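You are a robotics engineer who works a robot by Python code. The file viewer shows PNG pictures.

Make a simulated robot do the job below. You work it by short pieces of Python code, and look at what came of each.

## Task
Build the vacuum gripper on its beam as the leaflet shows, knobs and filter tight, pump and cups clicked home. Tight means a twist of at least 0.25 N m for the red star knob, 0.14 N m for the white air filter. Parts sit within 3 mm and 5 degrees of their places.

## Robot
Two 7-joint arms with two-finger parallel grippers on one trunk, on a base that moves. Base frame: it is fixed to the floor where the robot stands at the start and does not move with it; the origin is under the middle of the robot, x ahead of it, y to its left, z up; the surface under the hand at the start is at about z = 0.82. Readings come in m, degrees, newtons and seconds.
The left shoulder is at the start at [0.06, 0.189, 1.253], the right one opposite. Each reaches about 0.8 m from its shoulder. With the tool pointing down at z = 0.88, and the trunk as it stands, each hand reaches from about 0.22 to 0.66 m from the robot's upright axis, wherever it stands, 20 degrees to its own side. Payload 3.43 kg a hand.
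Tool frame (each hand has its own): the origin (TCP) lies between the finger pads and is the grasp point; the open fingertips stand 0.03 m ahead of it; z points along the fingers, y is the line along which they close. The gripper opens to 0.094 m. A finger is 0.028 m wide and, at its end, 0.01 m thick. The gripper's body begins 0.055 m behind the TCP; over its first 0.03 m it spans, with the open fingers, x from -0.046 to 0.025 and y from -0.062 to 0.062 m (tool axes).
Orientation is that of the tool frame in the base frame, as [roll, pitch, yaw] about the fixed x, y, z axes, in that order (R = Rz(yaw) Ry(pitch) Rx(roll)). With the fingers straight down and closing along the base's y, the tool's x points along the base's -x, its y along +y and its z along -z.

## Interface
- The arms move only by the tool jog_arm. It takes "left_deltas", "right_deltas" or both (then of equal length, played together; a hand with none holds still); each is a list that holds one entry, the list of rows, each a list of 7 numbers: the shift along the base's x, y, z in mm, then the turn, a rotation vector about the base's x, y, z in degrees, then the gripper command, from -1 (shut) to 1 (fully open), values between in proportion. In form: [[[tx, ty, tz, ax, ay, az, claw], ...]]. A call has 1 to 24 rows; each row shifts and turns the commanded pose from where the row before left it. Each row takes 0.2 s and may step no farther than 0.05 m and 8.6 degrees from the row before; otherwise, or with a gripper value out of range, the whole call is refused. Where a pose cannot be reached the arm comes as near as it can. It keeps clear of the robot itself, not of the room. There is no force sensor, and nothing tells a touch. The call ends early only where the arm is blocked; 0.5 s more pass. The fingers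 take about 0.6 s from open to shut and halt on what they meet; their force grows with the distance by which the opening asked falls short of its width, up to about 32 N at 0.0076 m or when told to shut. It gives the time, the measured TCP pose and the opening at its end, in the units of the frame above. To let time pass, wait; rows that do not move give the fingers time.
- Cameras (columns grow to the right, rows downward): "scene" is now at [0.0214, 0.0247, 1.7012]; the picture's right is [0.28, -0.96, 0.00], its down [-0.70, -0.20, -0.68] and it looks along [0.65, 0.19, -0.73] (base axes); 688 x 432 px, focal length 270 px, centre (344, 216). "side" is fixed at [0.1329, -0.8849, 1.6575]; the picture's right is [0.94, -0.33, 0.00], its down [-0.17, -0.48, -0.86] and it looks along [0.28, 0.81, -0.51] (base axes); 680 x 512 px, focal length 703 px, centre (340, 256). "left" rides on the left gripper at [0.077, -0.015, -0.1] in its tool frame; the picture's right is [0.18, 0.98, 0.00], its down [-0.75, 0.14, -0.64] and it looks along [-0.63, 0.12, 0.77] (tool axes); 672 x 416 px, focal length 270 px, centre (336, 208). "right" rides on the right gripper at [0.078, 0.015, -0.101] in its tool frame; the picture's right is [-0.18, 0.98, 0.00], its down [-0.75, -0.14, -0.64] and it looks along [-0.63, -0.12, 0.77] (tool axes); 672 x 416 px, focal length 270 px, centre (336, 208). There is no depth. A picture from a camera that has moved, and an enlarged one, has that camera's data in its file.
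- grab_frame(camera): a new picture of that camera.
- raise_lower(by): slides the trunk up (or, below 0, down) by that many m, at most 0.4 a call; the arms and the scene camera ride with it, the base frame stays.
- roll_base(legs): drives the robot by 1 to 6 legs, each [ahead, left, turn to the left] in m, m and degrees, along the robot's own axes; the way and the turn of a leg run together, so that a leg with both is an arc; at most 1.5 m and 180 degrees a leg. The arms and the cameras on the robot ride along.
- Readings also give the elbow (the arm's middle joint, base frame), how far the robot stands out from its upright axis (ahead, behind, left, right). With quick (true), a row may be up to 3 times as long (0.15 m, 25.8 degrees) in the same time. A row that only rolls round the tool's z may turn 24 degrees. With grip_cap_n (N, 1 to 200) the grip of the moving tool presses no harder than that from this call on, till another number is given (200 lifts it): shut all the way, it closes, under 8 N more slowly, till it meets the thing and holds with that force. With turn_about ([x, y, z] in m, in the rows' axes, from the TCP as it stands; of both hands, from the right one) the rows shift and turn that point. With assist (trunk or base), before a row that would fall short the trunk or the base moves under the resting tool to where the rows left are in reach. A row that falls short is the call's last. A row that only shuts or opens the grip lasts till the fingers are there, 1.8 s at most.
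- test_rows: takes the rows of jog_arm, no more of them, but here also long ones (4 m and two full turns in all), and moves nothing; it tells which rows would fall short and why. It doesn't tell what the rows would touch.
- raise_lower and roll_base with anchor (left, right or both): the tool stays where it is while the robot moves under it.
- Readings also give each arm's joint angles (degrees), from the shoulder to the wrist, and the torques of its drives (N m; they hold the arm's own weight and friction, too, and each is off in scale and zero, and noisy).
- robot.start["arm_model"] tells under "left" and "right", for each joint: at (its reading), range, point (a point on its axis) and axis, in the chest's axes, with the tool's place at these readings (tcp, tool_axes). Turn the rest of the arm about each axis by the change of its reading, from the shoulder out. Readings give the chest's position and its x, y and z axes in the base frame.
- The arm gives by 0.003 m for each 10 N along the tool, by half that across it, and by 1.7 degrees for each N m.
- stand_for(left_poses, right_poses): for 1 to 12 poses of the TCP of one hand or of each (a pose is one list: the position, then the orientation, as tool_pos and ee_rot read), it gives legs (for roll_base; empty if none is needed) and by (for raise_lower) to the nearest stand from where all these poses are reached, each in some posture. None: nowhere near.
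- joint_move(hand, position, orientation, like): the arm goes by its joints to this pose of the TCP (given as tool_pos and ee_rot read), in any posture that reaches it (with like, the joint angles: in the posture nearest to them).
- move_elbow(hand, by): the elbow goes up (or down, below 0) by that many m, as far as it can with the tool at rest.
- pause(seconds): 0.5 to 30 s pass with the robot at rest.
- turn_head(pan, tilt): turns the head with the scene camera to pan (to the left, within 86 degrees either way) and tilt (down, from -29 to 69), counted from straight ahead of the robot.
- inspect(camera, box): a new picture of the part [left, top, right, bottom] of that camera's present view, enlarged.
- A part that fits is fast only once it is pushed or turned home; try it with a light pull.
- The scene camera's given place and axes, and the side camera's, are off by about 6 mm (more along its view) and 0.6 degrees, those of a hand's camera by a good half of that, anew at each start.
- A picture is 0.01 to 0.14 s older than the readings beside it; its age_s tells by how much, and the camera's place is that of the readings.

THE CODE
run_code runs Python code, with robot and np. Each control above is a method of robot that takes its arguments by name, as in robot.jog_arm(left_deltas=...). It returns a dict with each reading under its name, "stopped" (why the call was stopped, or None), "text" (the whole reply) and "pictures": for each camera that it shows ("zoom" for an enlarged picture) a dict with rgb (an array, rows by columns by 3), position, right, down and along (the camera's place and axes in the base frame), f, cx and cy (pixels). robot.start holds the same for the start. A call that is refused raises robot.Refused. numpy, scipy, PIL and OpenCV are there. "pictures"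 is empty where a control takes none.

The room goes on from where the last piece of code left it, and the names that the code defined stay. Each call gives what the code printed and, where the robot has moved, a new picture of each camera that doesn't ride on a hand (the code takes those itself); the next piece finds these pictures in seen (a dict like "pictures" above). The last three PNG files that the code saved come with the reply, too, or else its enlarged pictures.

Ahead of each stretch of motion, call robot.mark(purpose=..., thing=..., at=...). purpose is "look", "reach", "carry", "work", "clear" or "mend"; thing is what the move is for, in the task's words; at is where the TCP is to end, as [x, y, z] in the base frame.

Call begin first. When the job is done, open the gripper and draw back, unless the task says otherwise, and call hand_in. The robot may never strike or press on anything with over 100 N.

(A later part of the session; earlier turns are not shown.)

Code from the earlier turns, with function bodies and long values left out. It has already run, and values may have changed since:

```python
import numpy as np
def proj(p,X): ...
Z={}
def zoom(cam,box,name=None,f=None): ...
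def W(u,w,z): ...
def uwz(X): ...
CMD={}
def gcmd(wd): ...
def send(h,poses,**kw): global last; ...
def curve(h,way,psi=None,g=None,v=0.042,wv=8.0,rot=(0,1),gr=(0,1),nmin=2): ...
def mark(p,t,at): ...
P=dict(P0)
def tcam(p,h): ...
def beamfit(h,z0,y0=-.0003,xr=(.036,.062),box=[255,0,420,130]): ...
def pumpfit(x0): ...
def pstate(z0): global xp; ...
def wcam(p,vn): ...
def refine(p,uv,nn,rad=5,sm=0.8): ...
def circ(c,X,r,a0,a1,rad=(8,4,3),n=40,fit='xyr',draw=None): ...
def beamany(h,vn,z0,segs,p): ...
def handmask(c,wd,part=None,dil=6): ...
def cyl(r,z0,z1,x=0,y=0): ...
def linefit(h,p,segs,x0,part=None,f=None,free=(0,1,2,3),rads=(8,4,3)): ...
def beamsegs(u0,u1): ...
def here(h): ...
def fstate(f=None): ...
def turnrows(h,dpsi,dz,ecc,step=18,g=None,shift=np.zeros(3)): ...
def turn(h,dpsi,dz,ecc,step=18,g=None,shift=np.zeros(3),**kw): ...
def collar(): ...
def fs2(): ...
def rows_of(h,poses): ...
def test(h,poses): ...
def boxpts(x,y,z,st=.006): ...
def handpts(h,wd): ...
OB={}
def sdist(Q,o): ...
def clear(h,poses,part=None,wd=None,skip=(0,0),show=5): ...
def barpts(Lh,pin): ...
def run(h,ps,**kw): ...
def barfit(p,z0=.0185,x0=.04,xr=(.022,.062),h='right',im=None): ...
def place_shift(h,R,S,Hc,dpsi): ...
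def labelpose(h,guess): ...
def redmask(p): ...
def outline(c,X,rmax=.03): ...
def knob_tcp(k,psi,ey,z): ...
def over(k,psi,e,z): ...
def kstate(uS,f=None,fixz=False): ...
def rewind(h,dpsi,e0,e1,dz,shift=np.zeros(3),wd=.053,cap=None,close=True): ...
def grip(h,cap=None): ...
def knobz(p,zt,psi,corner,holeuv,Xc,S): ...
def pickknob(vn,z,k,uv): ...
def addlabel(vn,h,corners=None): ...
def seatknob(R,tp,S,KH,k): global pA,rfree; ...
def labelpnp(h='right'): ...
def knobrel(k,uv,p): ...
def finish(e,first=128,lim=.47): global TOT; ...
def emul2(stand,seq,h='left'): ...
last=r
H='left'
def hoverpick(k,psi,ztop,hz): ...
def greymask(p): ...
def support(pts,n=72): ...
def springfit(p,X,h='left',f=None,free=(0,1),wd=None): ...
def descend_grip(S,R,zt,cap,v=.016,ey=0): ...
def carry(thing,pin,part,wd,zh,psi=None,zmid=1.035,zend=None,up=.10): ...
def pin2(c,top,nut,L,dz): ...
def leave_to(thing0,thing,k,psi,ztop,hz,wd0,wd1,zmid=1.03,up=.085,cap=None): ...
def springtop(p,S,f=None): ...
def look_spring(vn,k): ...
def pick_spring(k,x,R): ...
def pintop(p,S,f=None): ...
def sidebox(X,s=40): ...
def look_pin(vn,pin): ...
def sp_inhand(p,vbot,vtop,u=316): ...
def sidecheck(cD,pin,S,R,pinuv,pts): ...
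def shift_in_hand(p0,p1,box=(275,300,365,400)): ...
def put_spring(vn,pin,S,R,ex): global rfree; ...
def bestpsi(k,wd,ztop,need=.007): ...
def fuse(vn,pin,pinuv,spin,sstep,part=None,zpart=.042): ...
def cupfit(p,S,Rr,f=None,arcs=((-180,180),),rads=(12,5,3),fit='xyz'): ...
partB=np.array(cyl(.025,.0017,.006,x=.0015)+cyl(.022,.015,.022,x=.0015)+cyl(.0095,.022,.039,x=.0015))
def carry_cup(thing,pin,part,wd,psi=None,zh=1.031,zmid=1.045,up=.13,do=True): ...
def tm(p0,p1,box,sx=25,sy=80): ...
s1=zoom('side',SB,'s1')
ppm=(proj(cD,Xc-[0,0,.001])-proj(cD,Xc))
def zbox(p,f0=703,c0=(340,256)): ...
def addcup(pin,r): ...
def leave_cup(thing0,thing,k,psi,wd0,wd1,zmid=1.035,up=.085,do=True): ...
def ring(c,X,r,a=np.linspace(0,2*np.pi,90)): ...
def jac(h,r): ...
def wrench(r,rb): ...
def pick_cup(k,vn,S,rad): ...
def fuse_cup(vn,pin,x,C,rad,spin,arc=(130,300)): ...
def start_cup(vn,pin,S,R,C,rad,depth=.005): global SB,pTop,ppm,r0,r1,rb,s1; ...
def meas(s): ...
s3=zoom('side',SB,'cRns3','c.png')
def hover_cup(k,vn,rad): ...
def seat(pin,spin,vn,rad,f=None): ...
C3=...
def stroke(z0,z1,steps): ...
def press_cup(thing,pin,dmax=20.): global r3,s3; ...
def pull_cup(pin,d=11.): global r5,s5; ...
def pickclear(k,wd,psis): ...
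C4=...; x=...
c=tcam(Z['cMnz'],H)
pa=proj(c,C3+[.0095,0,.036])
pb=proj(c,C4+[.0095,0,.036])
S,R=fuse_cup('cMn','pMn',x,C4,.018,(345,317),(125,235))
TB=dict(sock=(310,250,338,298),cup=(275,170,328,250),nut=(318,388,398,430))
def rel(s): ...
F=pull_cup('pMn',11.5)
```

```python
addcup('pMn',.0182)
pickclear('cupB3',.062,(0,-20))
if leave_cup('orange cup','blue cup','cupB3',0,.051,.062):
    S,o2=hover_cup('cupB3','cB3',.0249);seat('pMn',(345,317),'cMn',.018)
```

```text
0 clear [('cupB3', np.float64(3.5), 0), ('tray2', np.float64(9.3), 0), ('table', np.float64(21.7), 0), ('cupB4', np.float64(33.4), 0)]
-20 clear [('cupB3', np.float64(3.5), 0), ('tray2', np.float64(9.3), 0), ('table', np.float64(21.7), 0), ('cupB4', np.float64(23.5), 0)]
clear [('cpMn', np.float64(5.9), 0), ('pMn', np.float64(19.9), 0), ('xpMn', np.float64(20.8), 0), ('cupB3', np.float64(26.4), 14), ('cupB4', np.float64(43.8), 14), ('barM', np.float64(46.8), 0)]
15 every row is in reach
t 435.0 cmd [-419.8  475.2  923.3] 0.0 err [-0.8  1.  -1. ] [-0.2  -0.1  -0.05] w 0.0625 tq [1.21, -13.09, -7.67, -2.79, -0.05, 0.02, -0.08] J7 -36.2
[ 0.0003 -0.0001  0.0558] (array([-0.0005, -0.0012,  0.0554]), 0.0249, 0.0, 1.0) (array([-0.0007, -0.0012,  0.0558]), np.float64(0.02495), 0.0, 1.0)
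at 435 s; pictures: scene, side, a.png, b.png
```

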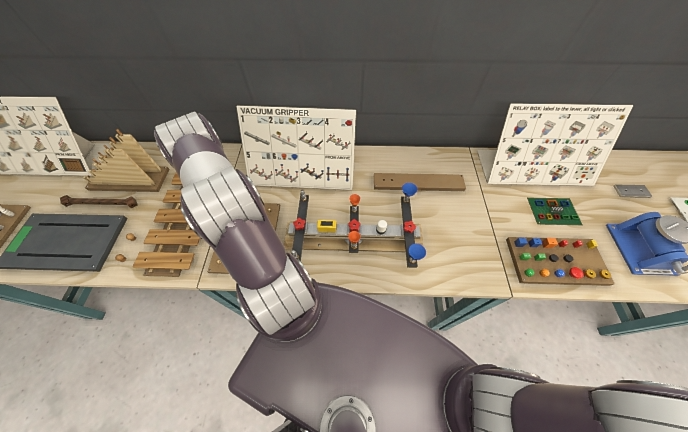

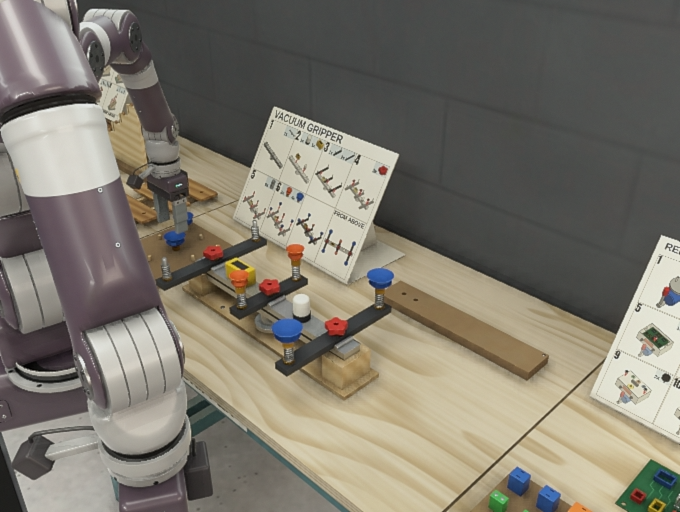

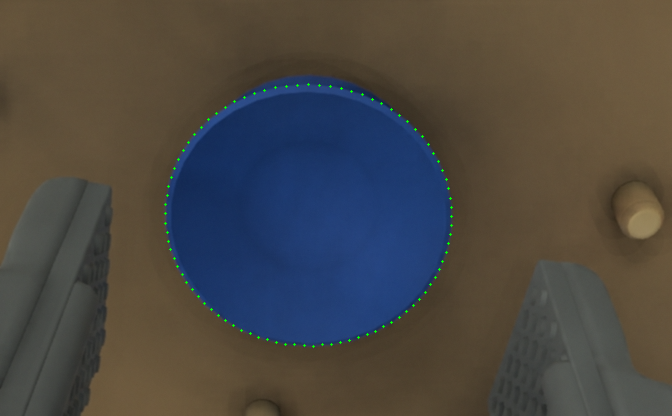

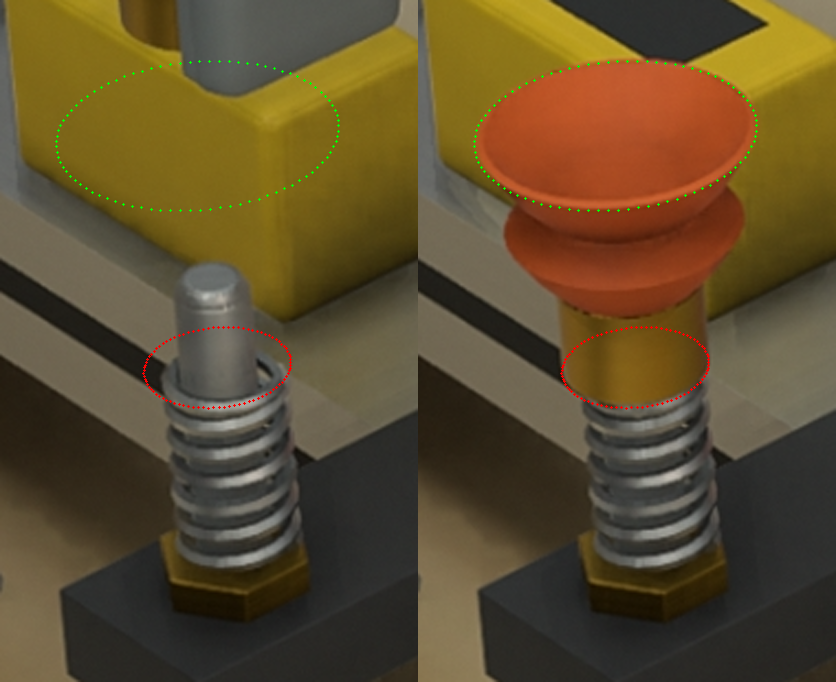

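```python
def bestfit(p,rad):
    c=[cupfit(p,[x0,0,.002],rad,None,rads=(8,5,3)) for x0 in(-.003,-.0015,0,.0015,.003)];c=[o for o in c if abs(o[0][2]-.002)<.004];return max(c,key=lambda o:o[3])
C5=pick_cup('cupB3','cB3',S,.0249);o=bestfit(Z['cB3h'],.0249);C5=o[0];print(o)
if abs(C5[0])<.0035 and abs(C5[2]-.002)<.002 and o[3]>.85:
    OB.pop('cupB3')
    if carry_cup('blue cup','pLf',partB,.049,psi=0):
        x,R,S=look_pin('cLf','pLf')
        p=zoom(H,[250,105,420,260],'cLfc');C5=cupfit(p,C5,.0249,'a.png',rads=(8,5,3))[0];print(C5,cupfit(p,C5,.0249,None,fit='tilt',rads=(5,3)))
```

```text
t 436.5 cmd [-418.6  475.5  869.8] 0.0 err [-0.8  0.3  0.5] [-0.3  -0.1  -0.05] w 0.0625 tq [1.31, -13.65, -7.19, -2.59, -0.04, -0.04, -0.13] J7 -35.9
t 437.5 cmd [-418.6  475.5  869.8] 0.0 err [-1.5  0.1  0.9] [-0.2   0.   -0.25] w 0.0489 tq [1.19, -13.4, -7.41, -2.68, -0.05, 0.08, -0.1] J7 -36.0
(array([-0.0001, -0.    ,  0.003 ]), 0.0249, 0.0, 1.0) (array([-0.0006,  0.0001,  0.0036]), 0.0249, 0.51, 1.0)
(array([-0.0031,  0.0004,  0.0059]), 0.0249, 0.0, 1.0)
at 438 s; pictures: scene, side, a.png
```

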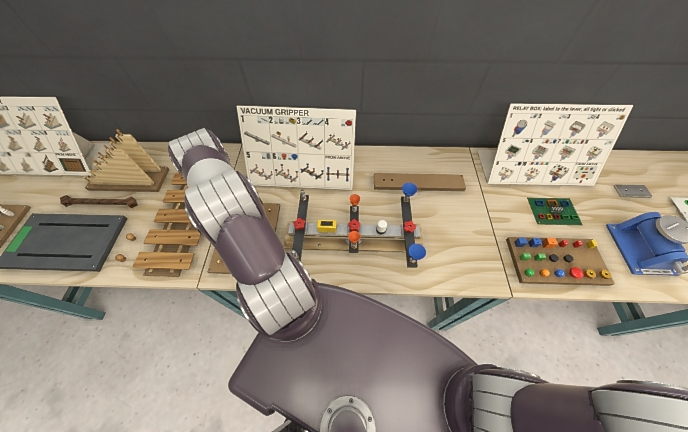

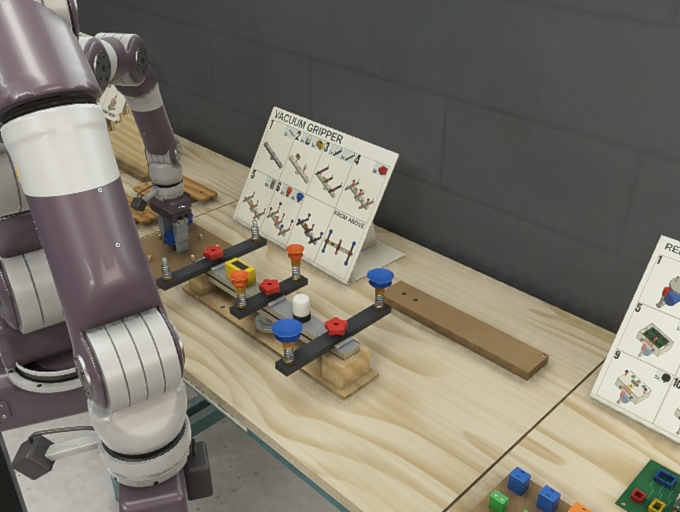

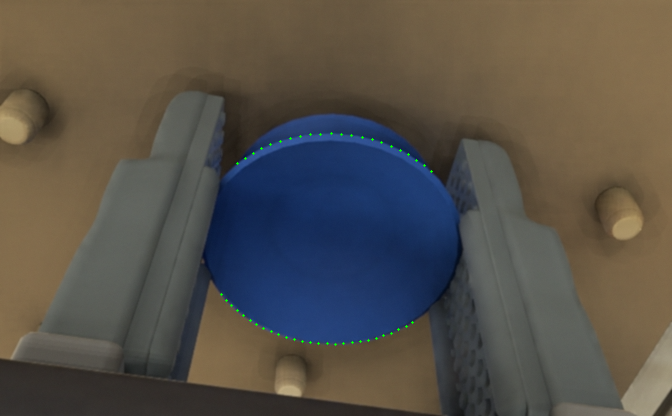

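```python
C5=np.array([-.0001,0,.003])
OB.pop('cupB3')
if carry_cup('blue cup','pLf',partB,.049,psi=0):
    x,R,S=look_pin('cLf','pLf')
    p=zoom(H,[250,105,420,260],'cLfc');C5=cupfit(p,C5,.0249,'a.png',rads=(8,5,3))[0];print(C5,cupfit(p,C5,.0249,None,fit='tilt',rads=(5,3)))
```

```text
clear [('tray2', np.float64(14.8), 1), ('table', np.float64(27.2), 1), ('pLf', np.float64(37.6), 10), ('cupB4', np.float64(38.8), 1), ('peg1', np.float64(46.2), 1), ('xpLf', np.float64(52.0), 10)]
11 every row is in reach
t 440.3 cmd [-213.8  552.3 1030.5] 0.0 err [-0.3  0.7  0.4] [-0.3   0.1  -0.05] w 0.0487 tq [1.77, -12.19, -8.29, -3.55, 0.05, -0.01, -0.14] J7 -6.4
expected [ 0.3052  0.1207 77.6383] seen [-0.4939 -0.1333 77.6383] 0.05 tilt [-0.0019 -0.004  -1.    ]
[-0.0003  0.      0.0033] (array([-0.0006,  0.0001,  0.0037]), 0.0249, 0.32, 0.92)
at 440 s; pictures: scene, side, b.png, c.png, a.png
```

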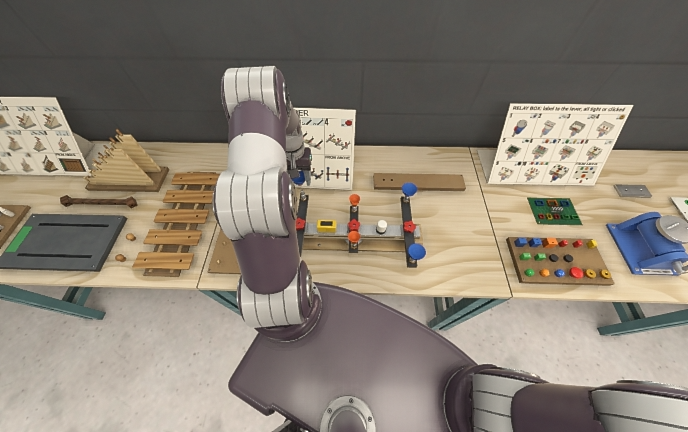

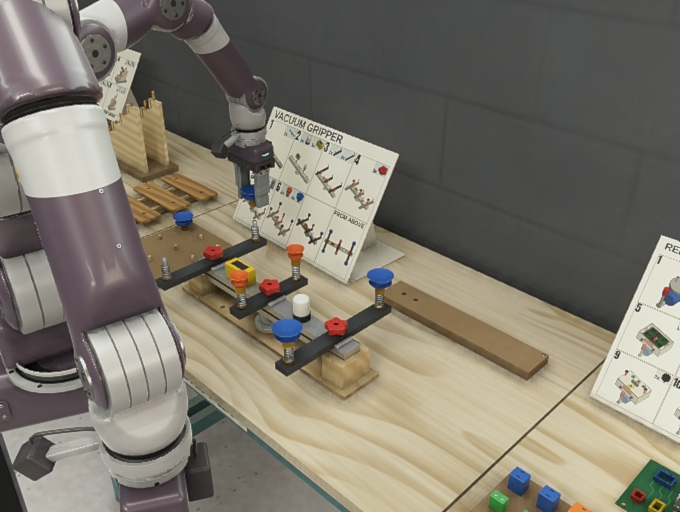

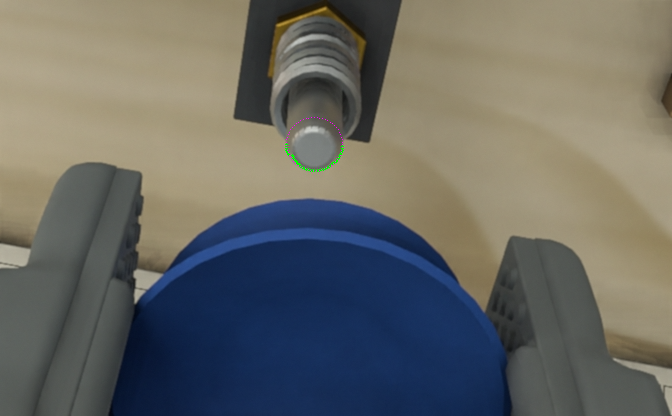

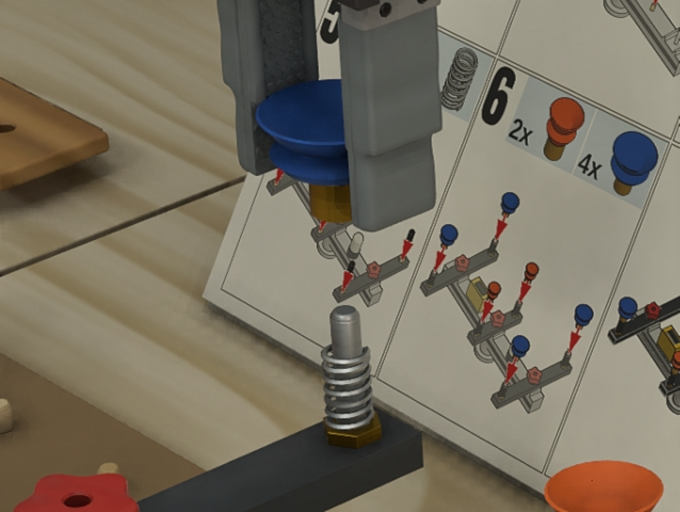

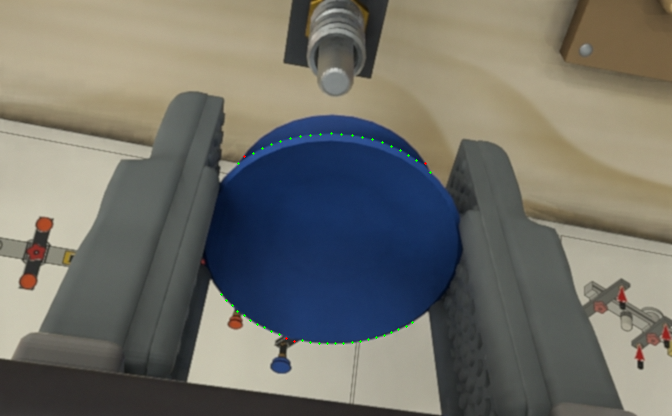

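```python
S,R=fuse_cup('cLf','pLf',x,C5,.0249,(344,311),(125,235))
ok=start_cup('cLf','pLf',S,R,C5,.0249);print(ok,uwz(pTop),ppm)
```

```text
pin [ 0.09 -0.19 76.44] res [ 0.2 -0.1 -0.5 -0.  -0.4] rim fit 0.05 o [ 0.2461 -0.4037]
t 441.7 cmd [-213.6  551.7  988.8] 0.0 err [-0.9 -0.6  2.1] [-0.2   0.   -0.15] w 0.0487 tq [3.06, -12.06, -7.95, -3.3, -0.38, -0.04, -0.15] J7 -6.9
(array([-0.0003,  0.    ,  0.0033]), 0.0249, 0.0, 0.94) [ 3.39  0.52  0.73 -0.02 -0.02  0.01]
True [-0.2136  0.5517  0.9938] [0.1822 2.6701]
at 442 s; pictures: scene, side, c.png, a.png, b.png
```

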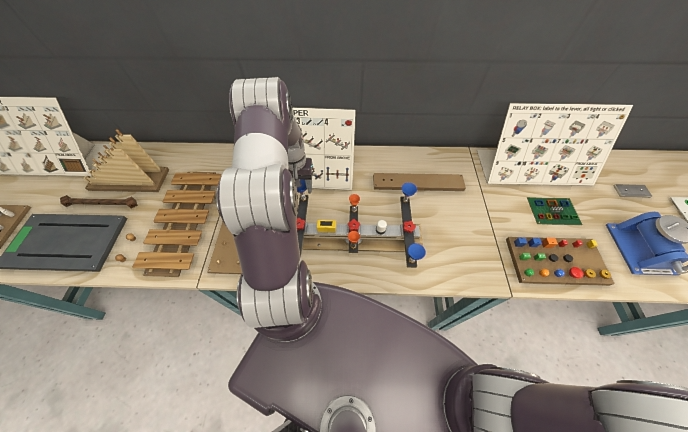

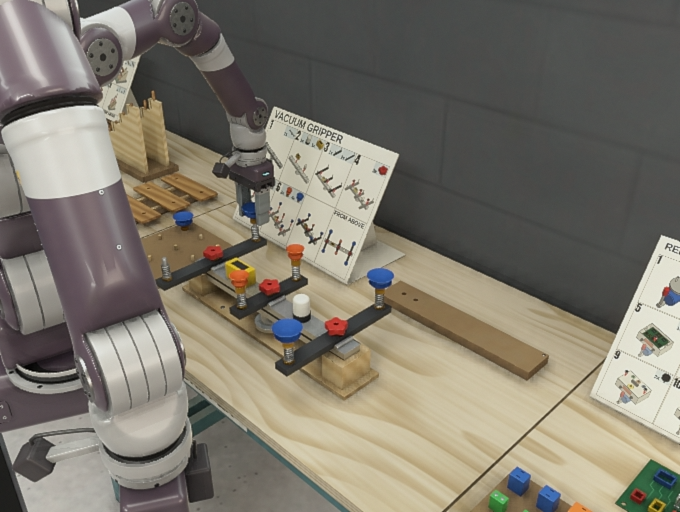

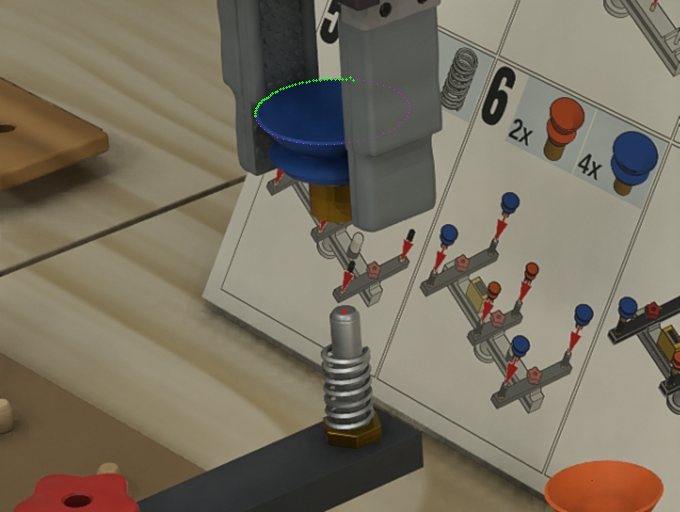

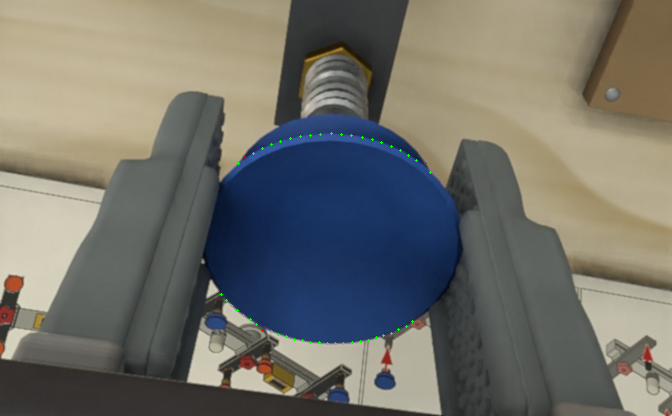

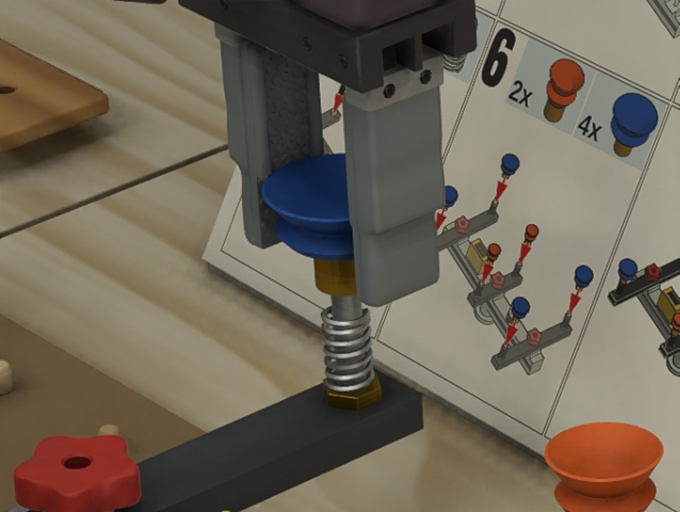

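```python
TB=dict(sock=(312,245,352,292),cup=(262,165,345,250),nut=(318,378,392,418))
F=press_cup('blue cup','pLf',21.5)
if 8.6<rel(s3)<11.5 and F[2]>6: F=pull_cup('pLf',5+rel(s3)-3.8)
```

```text
t 443.0 cmd [-213.6  551.7  972.3] 0.0 err [0.7 4.4 6.6] [ 0.1  -0.1  -0.15] w 0.0487 tq [3.61, -6.92, -1.79, 1.55, -0.67, 0.77, -0.1] J7 -7.0
press [ 3.06  6.12 11.71 -0.14 -0.07 -0.03]
{'sock': (np.float64(8.0), np.float64(10.69), np.float64(0.96)), 'cup': (np.float64(10.2), np.float64(10.8), np.float64(0.98)), 'nut': (np.float64(3.5), np.float64(1.64), np.float64(0.96))} cup-nut 9.16 sock-nut 9.05
t 443.9 cmd [-213.6  551.7  983.5] 0.0 err [-0.1  0.7 -2.8] [ 0.1  -0.   -0.15] w 0.0487 tq [3.81, -13.78, -9.97, -4.44, -0.88, 0.15, -0.07] J7 -6.8
pull [ 4.89  0.76 -5.38  0.07 -0.09 -0.05]
{'sock': (np.float64(2.6), np.float64(9.72), np.float64(0.97)), 'cup': (np.float64(2.4), np.float64(9.51), np.float64(0.98)), 'nut': (np.float64(-0.4), np.float64(-0.01), np.float64(0.99))} cup-nut 9.52 sock-nut 9.74
at 444 s; pictures: scene, side, b.png, c.png
```

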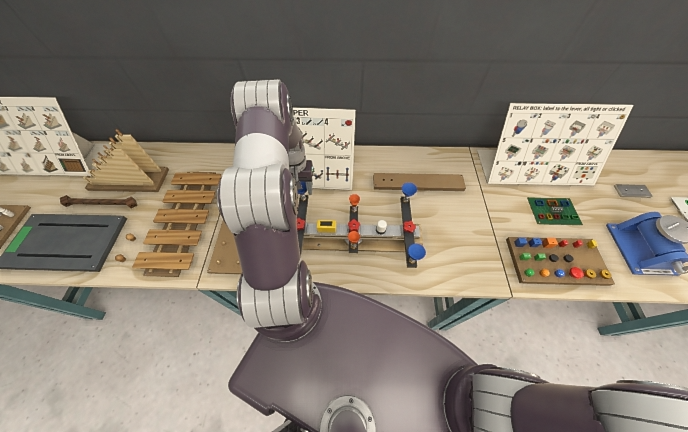

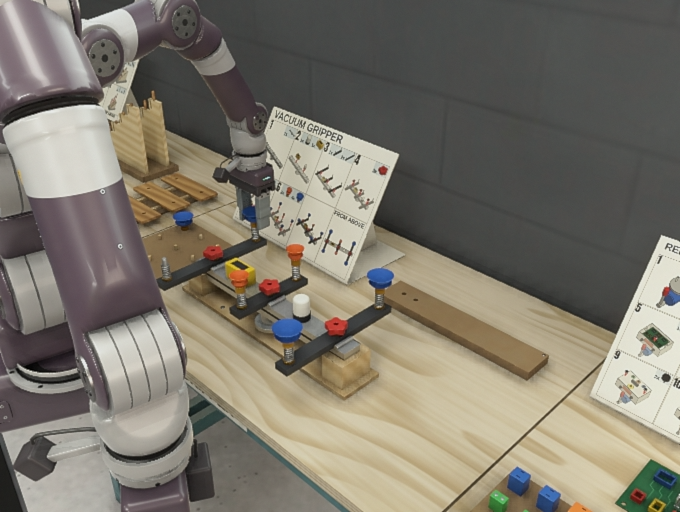

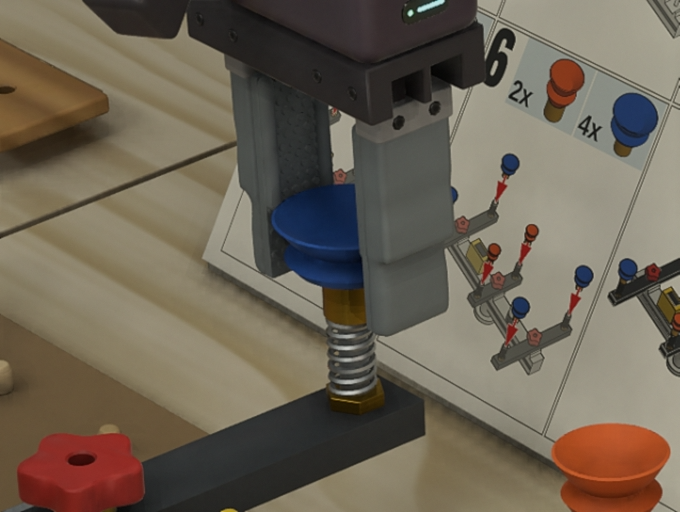

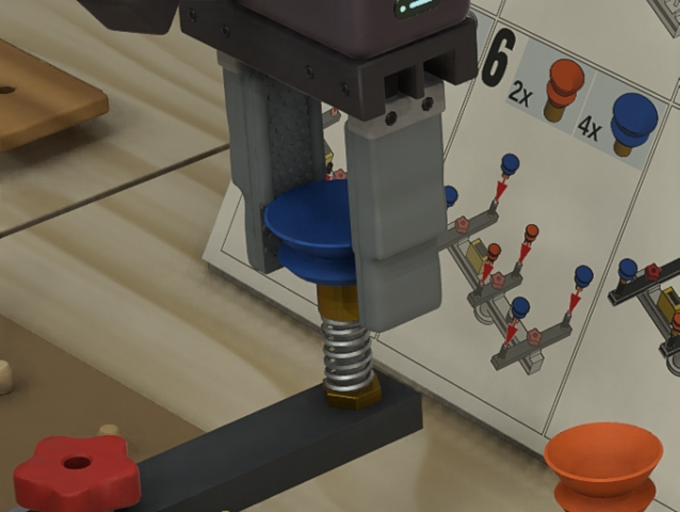

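```python
addcup('pLf',.025)
pickclear('cupB4',.063,(0,-20))
if leave_cup('blue cup','blue cup','cupB4',0,.064,.063,up=.09):
    S,o2=hover_cup('cupB4','cB4',.0249);seat('pLf',(344,311),'cLf',.0249)
```

```text
0 clear [('cupB4', np.float64(3.8), 0), ('tray2', np.float64(9.8), 0), ('xylo', np.float64(20.9), 0), ('table', np.float64(22.2), 0)]
-20 clear [('cupB4', np.float64(3.8), 0), ('tray2', np.float64(9.8), 0), ('xylo', np.float64(18.9), 0), ('table', np.float64(22.2), 0)]
clear [('cpLf', np.float64(4.6), 1), ('cupB4', np.float64(27.0), 11), ('pLf', np.float64(27.0), 0), ('xpLf', np.float64(28.5), 0), ('xylo', np.float64(32.3), 11), ('barL', np.float64(51.9), 0)]
12 every row is in reach
t 447.7 cmd [-487.1  544.4  923.8] 0.0 err [ 0.2 -0.6 -0.9] [-0.1  -0.1  -0.15] w 0.0639 tq [1.18, -15.58, -8.69, -4.1, -0.03, -0.03, -0.11] J7 -37.9
[-0.0004  0.0013  0.0562] (array([-0.0014,  0.0008,  0.0566]), 0.0249, 0.0, 0.99) (array([-0.0012,  0.0008,  0.0562]), np.float64(0.02484), 0.0, 0.99)
at 448 s; pictures: scene, side, a.png, b.png
```

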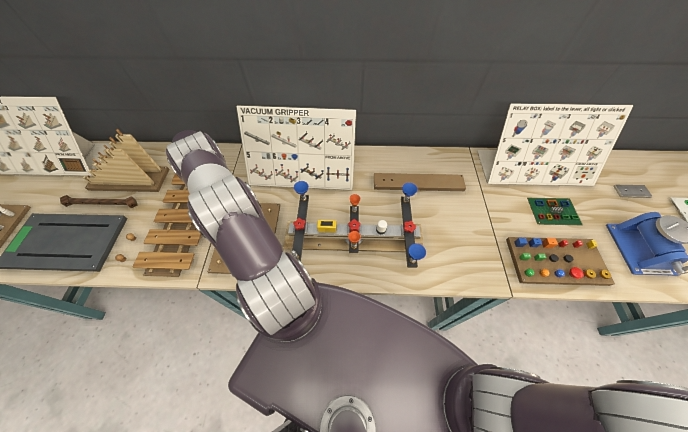

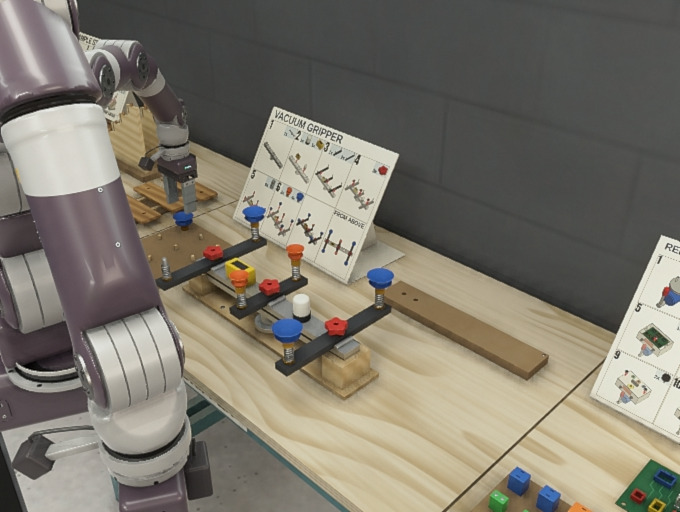

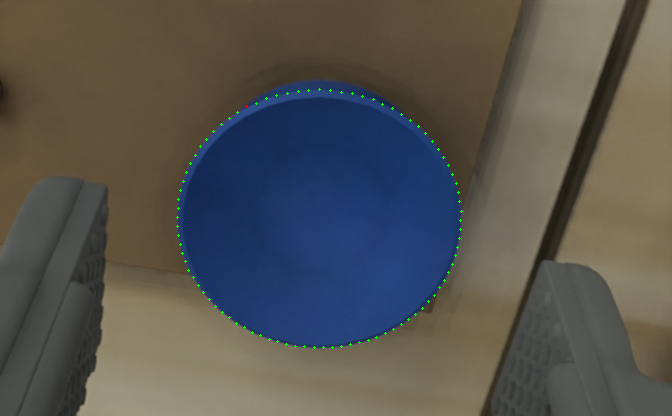

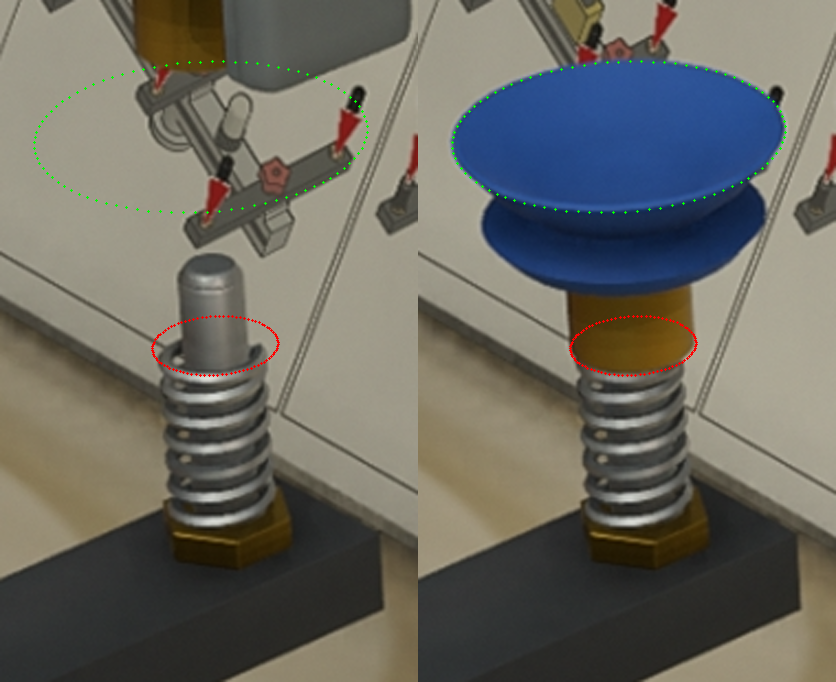

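```python
C6=pick_cup('cupB4','cB4',S,.0249)
b=uwz(P['pLn'])
for psi in(0,-15,-30):
    ps=curve(H,[CMD[H]['p']+[0,0,.15],W(b[0]-.05,b[1]+.04,1.045),W(b[0],b[1],1.0305)],psi=psi,rot=(.2,.95),v=.045)+[(W(b[0],b[1],z),psi,-1) for z in(1.0,.97)]
    print(psi,end=' ');test(H,ps)
print({k:v for k,v in last.items() if 'stand' in k or 'elbow' in k or 'out' in k})
```

```text
t 449.0 cmd [-487.9  545.8  869.3] 0.0 err [ 0.9 -0.  -0.7] [-0.2  -0.1  -0.15] w 0.0639 tq [1.26, -15.75, -8.68, -4.07, -0.08, -0.05, -0.06] J7 -37.8
t 450.0 cmd [-487.9  545.8  869.3] 0.0 err [-1.   0.8  0.2] [-0.2  -0.2  -0.15] w 0.0487 tq [1.39, -15.95, -8.31, -4.2, -0.07, -0.08, -0.12] J7 -37.9
(array([0.0003, 0.    , 0.002 ]), 0.0249, 0.0, 1.0) (array([0.0001, 0.0001, 0.0022]), 0.0249, 0.15, 1.0)
0 16 every row is in reach
-15 16 every row is in reach
-30 16 every row is in reach
{'left_elbow': [0.1873, 0.4834, 1.244], 'right_elbow': [0.0849, -0.291, 1.5498], "left joints allow a turn about the tool's z of": [130.0, -210.0], 'stands out': [0.353, 0.232, 0.711, 0.52]}
at 450 s; pictures: scene, side, a.png
```

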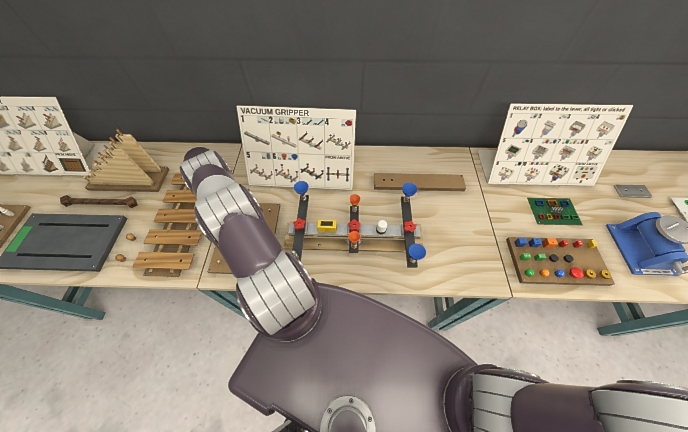

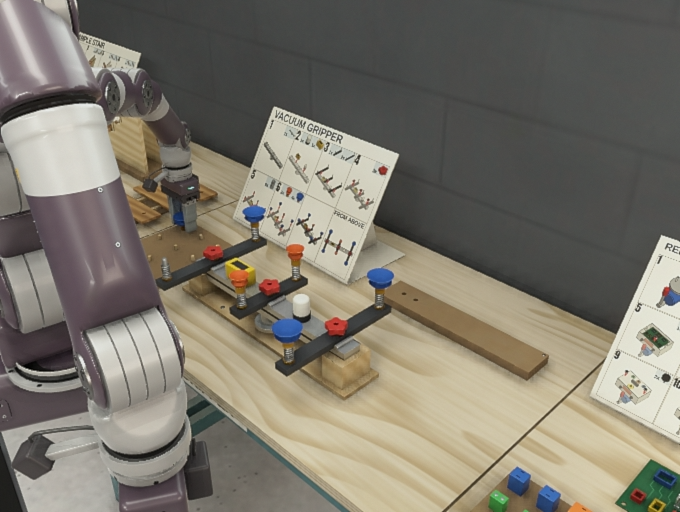

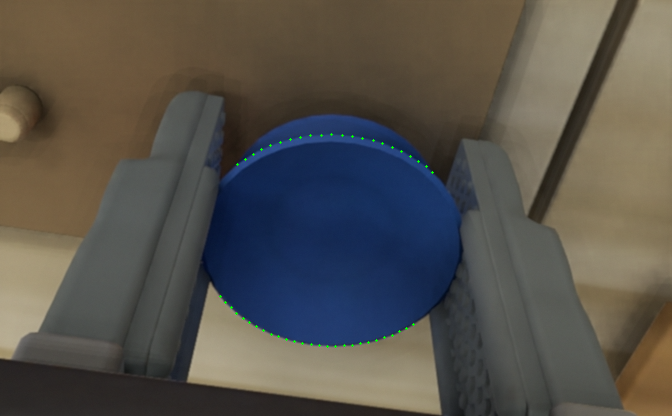

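```python
OB.pop('cupB4')
if carry_cup('blue cup','pLn',partB,.049,psi=0):
    x,R,S=look_pin('cLn','pLn')
    p=zoom(H,[250,105,420,260],'cLnc');C6=cupfit(p,C6,.0249,'a.png',rads=(8,5,3))[0];print(C6,cupfit(p,C6,.0249,None,fit='tilt',rads=(5,3)))
```

```text
clear [('tray2', np.float64(12.3), 1), ('table', np.float64(24.7), 1), ('xylo', np.float64(27.7), 1), ('pLn', np.float64(37.6), 13), ('xpLn', np.float64(52.0), 13), ('barL', np.float64(85.3), 13)]
14 every row is in reach
t 453.3 cmd [-213.8  328.3 1030.5] 0.0 err [ 0.4 -0.   2. ] [-0.1  -0.1  -0.15] w 0.0485 tq [2.14, -5.01, -5.8, -1.89, 0.02, 0.08, -0.12] J7 -14.2
expected [-0.3348  0.2998 78.0093] seen [-2.1927  0.6387 78.0093] 0.127 tilt [ 0.0012 -0.002  -1.    ]
[0.0002 0.0001 0.0021] (array([0.    , 0.0001, 0.0024]), 0.0249, 0.26, 0.98)
at 453 s; pictures: scene, side, b.png, c.png, a.png
```

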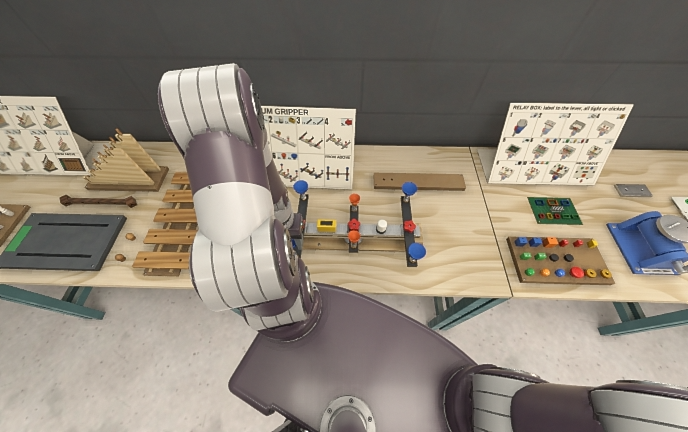

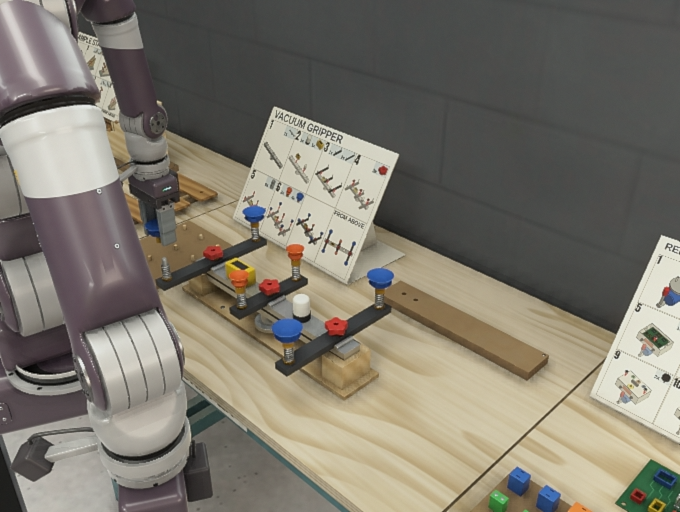

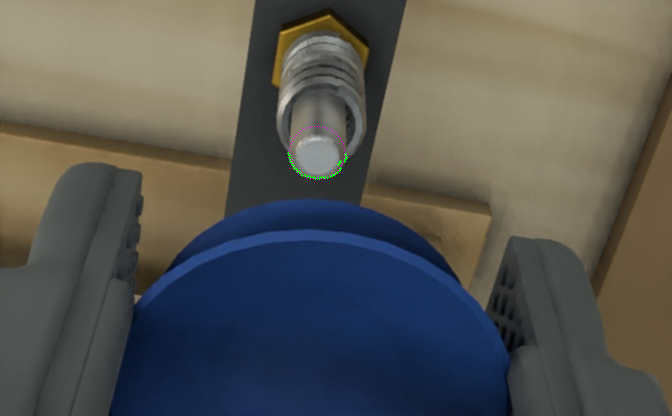

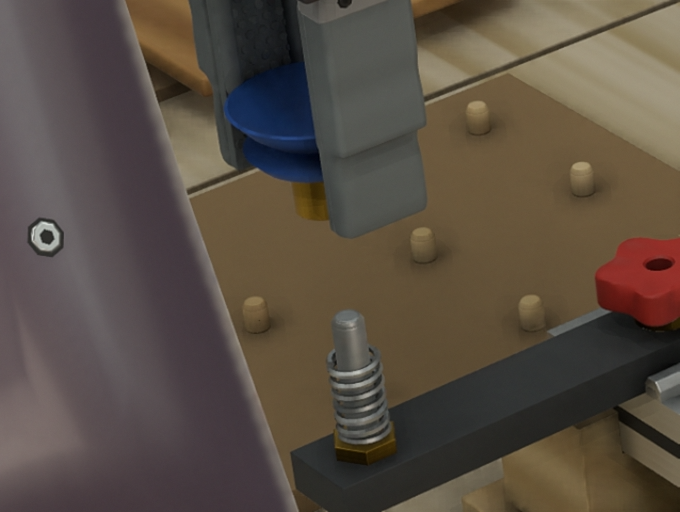

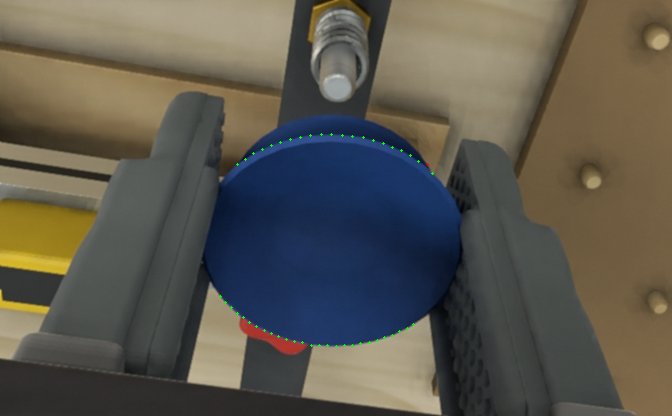

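```python
S,R=fuse_cup('cLn','pLn',x,C6,.0249,(347,316),(135,235))
ok=start_cup('cLn','pLn',S,R,C6,.0249);print(ok,uwz(pTop),ppm)
```

```text
pin [-1.78  0.6  77.26] res [ 0.1 -0.3 -0.5  0.4  0. ] rim fit 0.12 o [-1.6731 -0.9483]
t 455.5 cmd [-214.3  330.3  986.8] 0.0 err [ 0.2 -1.   0.4] [-0.1  -0.1  -0.15] w 0.0485 tq [2.06, -5.72, -5.72, -1.36, -0.09, 0.03, -0.06] J7 -14.6
(array([ 0.0003, -0.    ,  0.0019]), 0.0249, 0.0, 0.94) [ 0.02  0.83 -1.69 -0.08 -0.03 -0.04]
True [-0.2143  0.3303  0.9918] [0.418  2.8464]
at 456 s; pictures: scene, side, c.png, a.png, b.png
```

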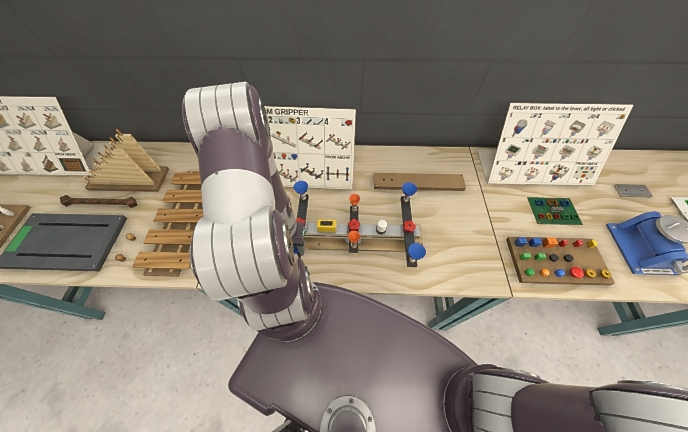

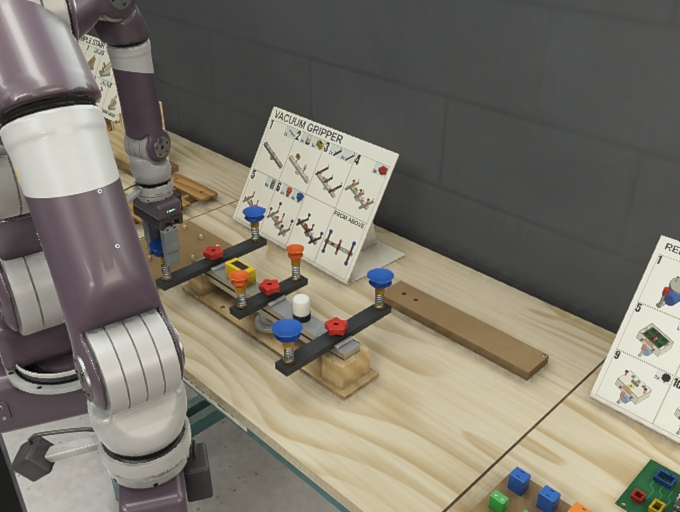

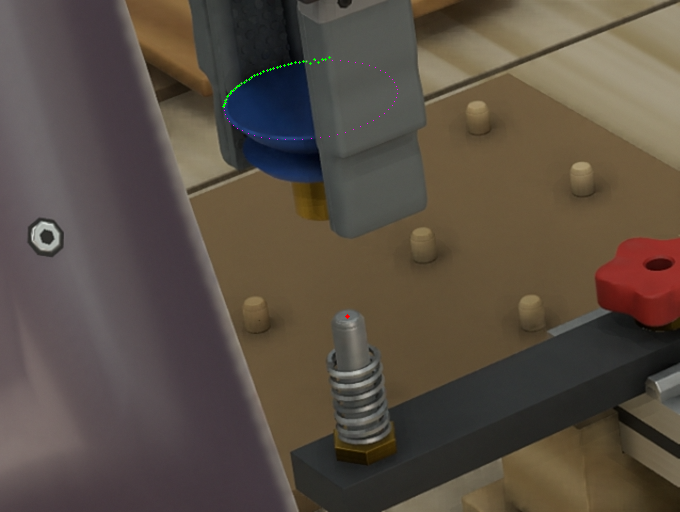

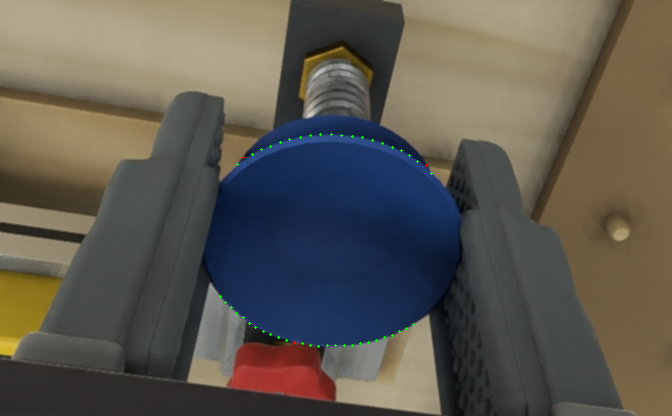

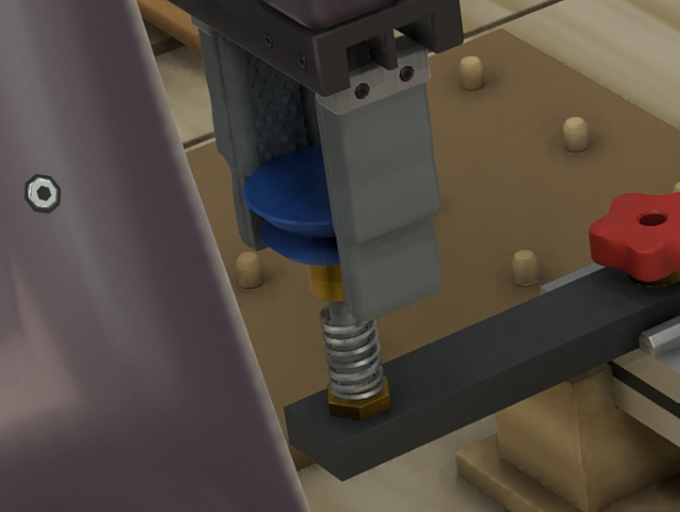

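```python
TB=dict(sock=(306,250,340,298),cup=(250,165,325,248),nut=(322,382,398,424))
F=press_cup('blue cup','pLn',19.3)
if 8.4<rel(s3)<11.5 and F[2]>6: F=pull_cup('pLn',5+rel(s3)-3.2)
```

```text
t 456.8 cmd [-214.3  330.3  972.5] 0.0 err [ 0.3 -3.6  5.8] [0.1  0.   0.05] w 0.0485 tq [1.03, -4.37, -5.6, -3.3, 0.13, -0.86, -0.16] J7 -15.2
press [-4.35 -5.95 10.59  0.01  0.01  0.05]
{'sock': (np.float64(-0.9), np.float64(11.02), np.float64(0.98)), 'cup': (np.float64(-1.6), np.float64(11.26), np.float64(0.97)), 'nut': (np.float64(-2.3), np.float64(1.99), np.float64(0.97))} cup-nut 9.27 sock-nut 9.04
t 457.5 cmd [-214.3  330.3  980.8] 0.0 err [ 1.  -0.3 -1.5] [-0.6  -0.1   0.05] w 0.0485 tq [2.53, -7.45, -7.12, -1.64, -0.12, -0.32, -0.15] J7 -13.6
pull [ 2.17  0.3  -6.01 -0.13 -0.03  0.05]
{'sock': (np.float64(3.2), np.float64(8.19), np.float64(0.99)), 'cup': (np.float64(3.3), np.float64(8.34), np.float64(0.98)), 'nut': (np.float64(0.7), np.float64(-0.25), np.float64(0.97))} cup-nut 8.59 sock-nut 8.44
at 458 s; pictures: scene, side, b.png, c.png
```

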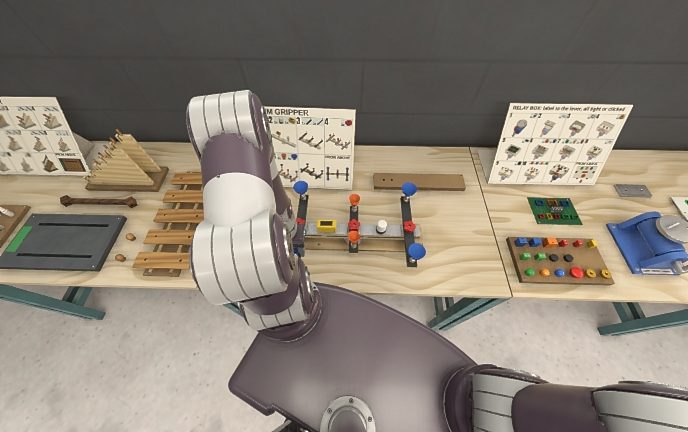

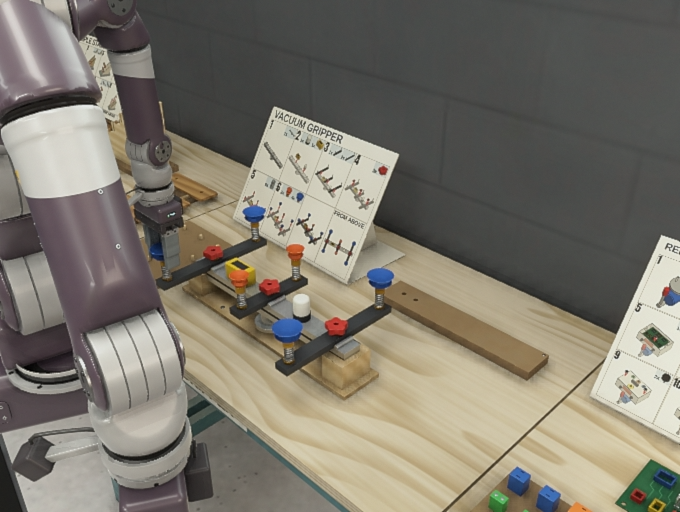

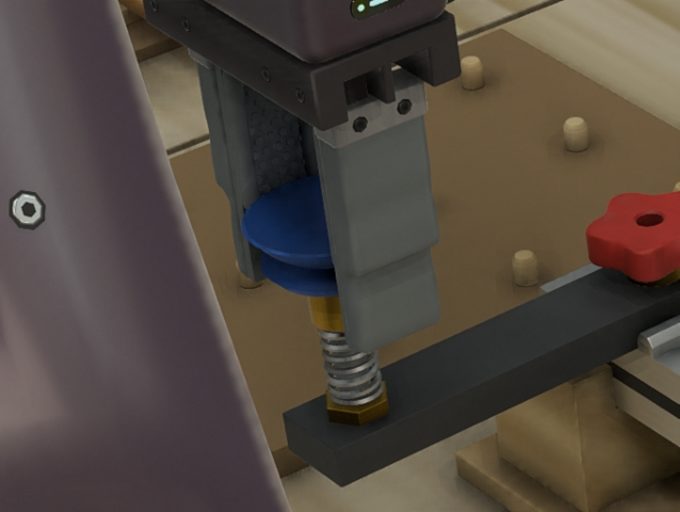

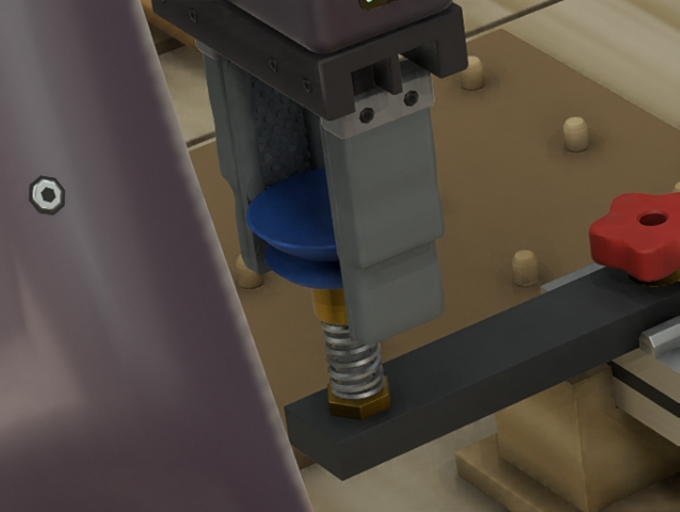

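```python
addcup('pLn',.025)
c=CMD[H];p0=c['p'].copy();end=W(-.36,.33,1.11)
g0=c['g'];c['g']=gcmd(.064);ps=curve(H,[p0+[0,0,.12],end],g=1.0,gr=(.15,.6),v=.045);bb=clear(H,ps,show=4);tr=robot.test_rows(left_deltas=[rows_of(H,ps)])['text'];print(len(ps),tr);c['g']=g0
if min(v[0] for v in bb.values())>.003 and 'every' in tr:
    mark('clear','blue cup',end);send(H,[(p0.copy(),c['psi'],gcmd(.064))]);run(H,ps)
    seat('pLn',(347,316),'cLn',.0249,'a.png');zoom('side',[140,195,410,400],'fin1','b.png');zoom('scene',[275,170,445,277],'fin2','c.png')
```

```text
clear [('cpLn', np.float64(5.1), 1), ('pLn', np.float64(26.4), 0), ('xpLn', np.float64(27.2), 0), ('barL', np.float64(50.5), 0)]
7 every row is in reach
t 460.1 cmd [-360.  330. 1110.] 0.0 err [ 1.  -1.5  2.3] [-0.1  -0.1  -0.05] w 0.0939 tq [0.97, -6.86, -6.16, -3.2, -0.1, -0.02, -0.12] J7 -44.2
at 460 s; pictures: scene, side, a.png, b.png, c.png
```

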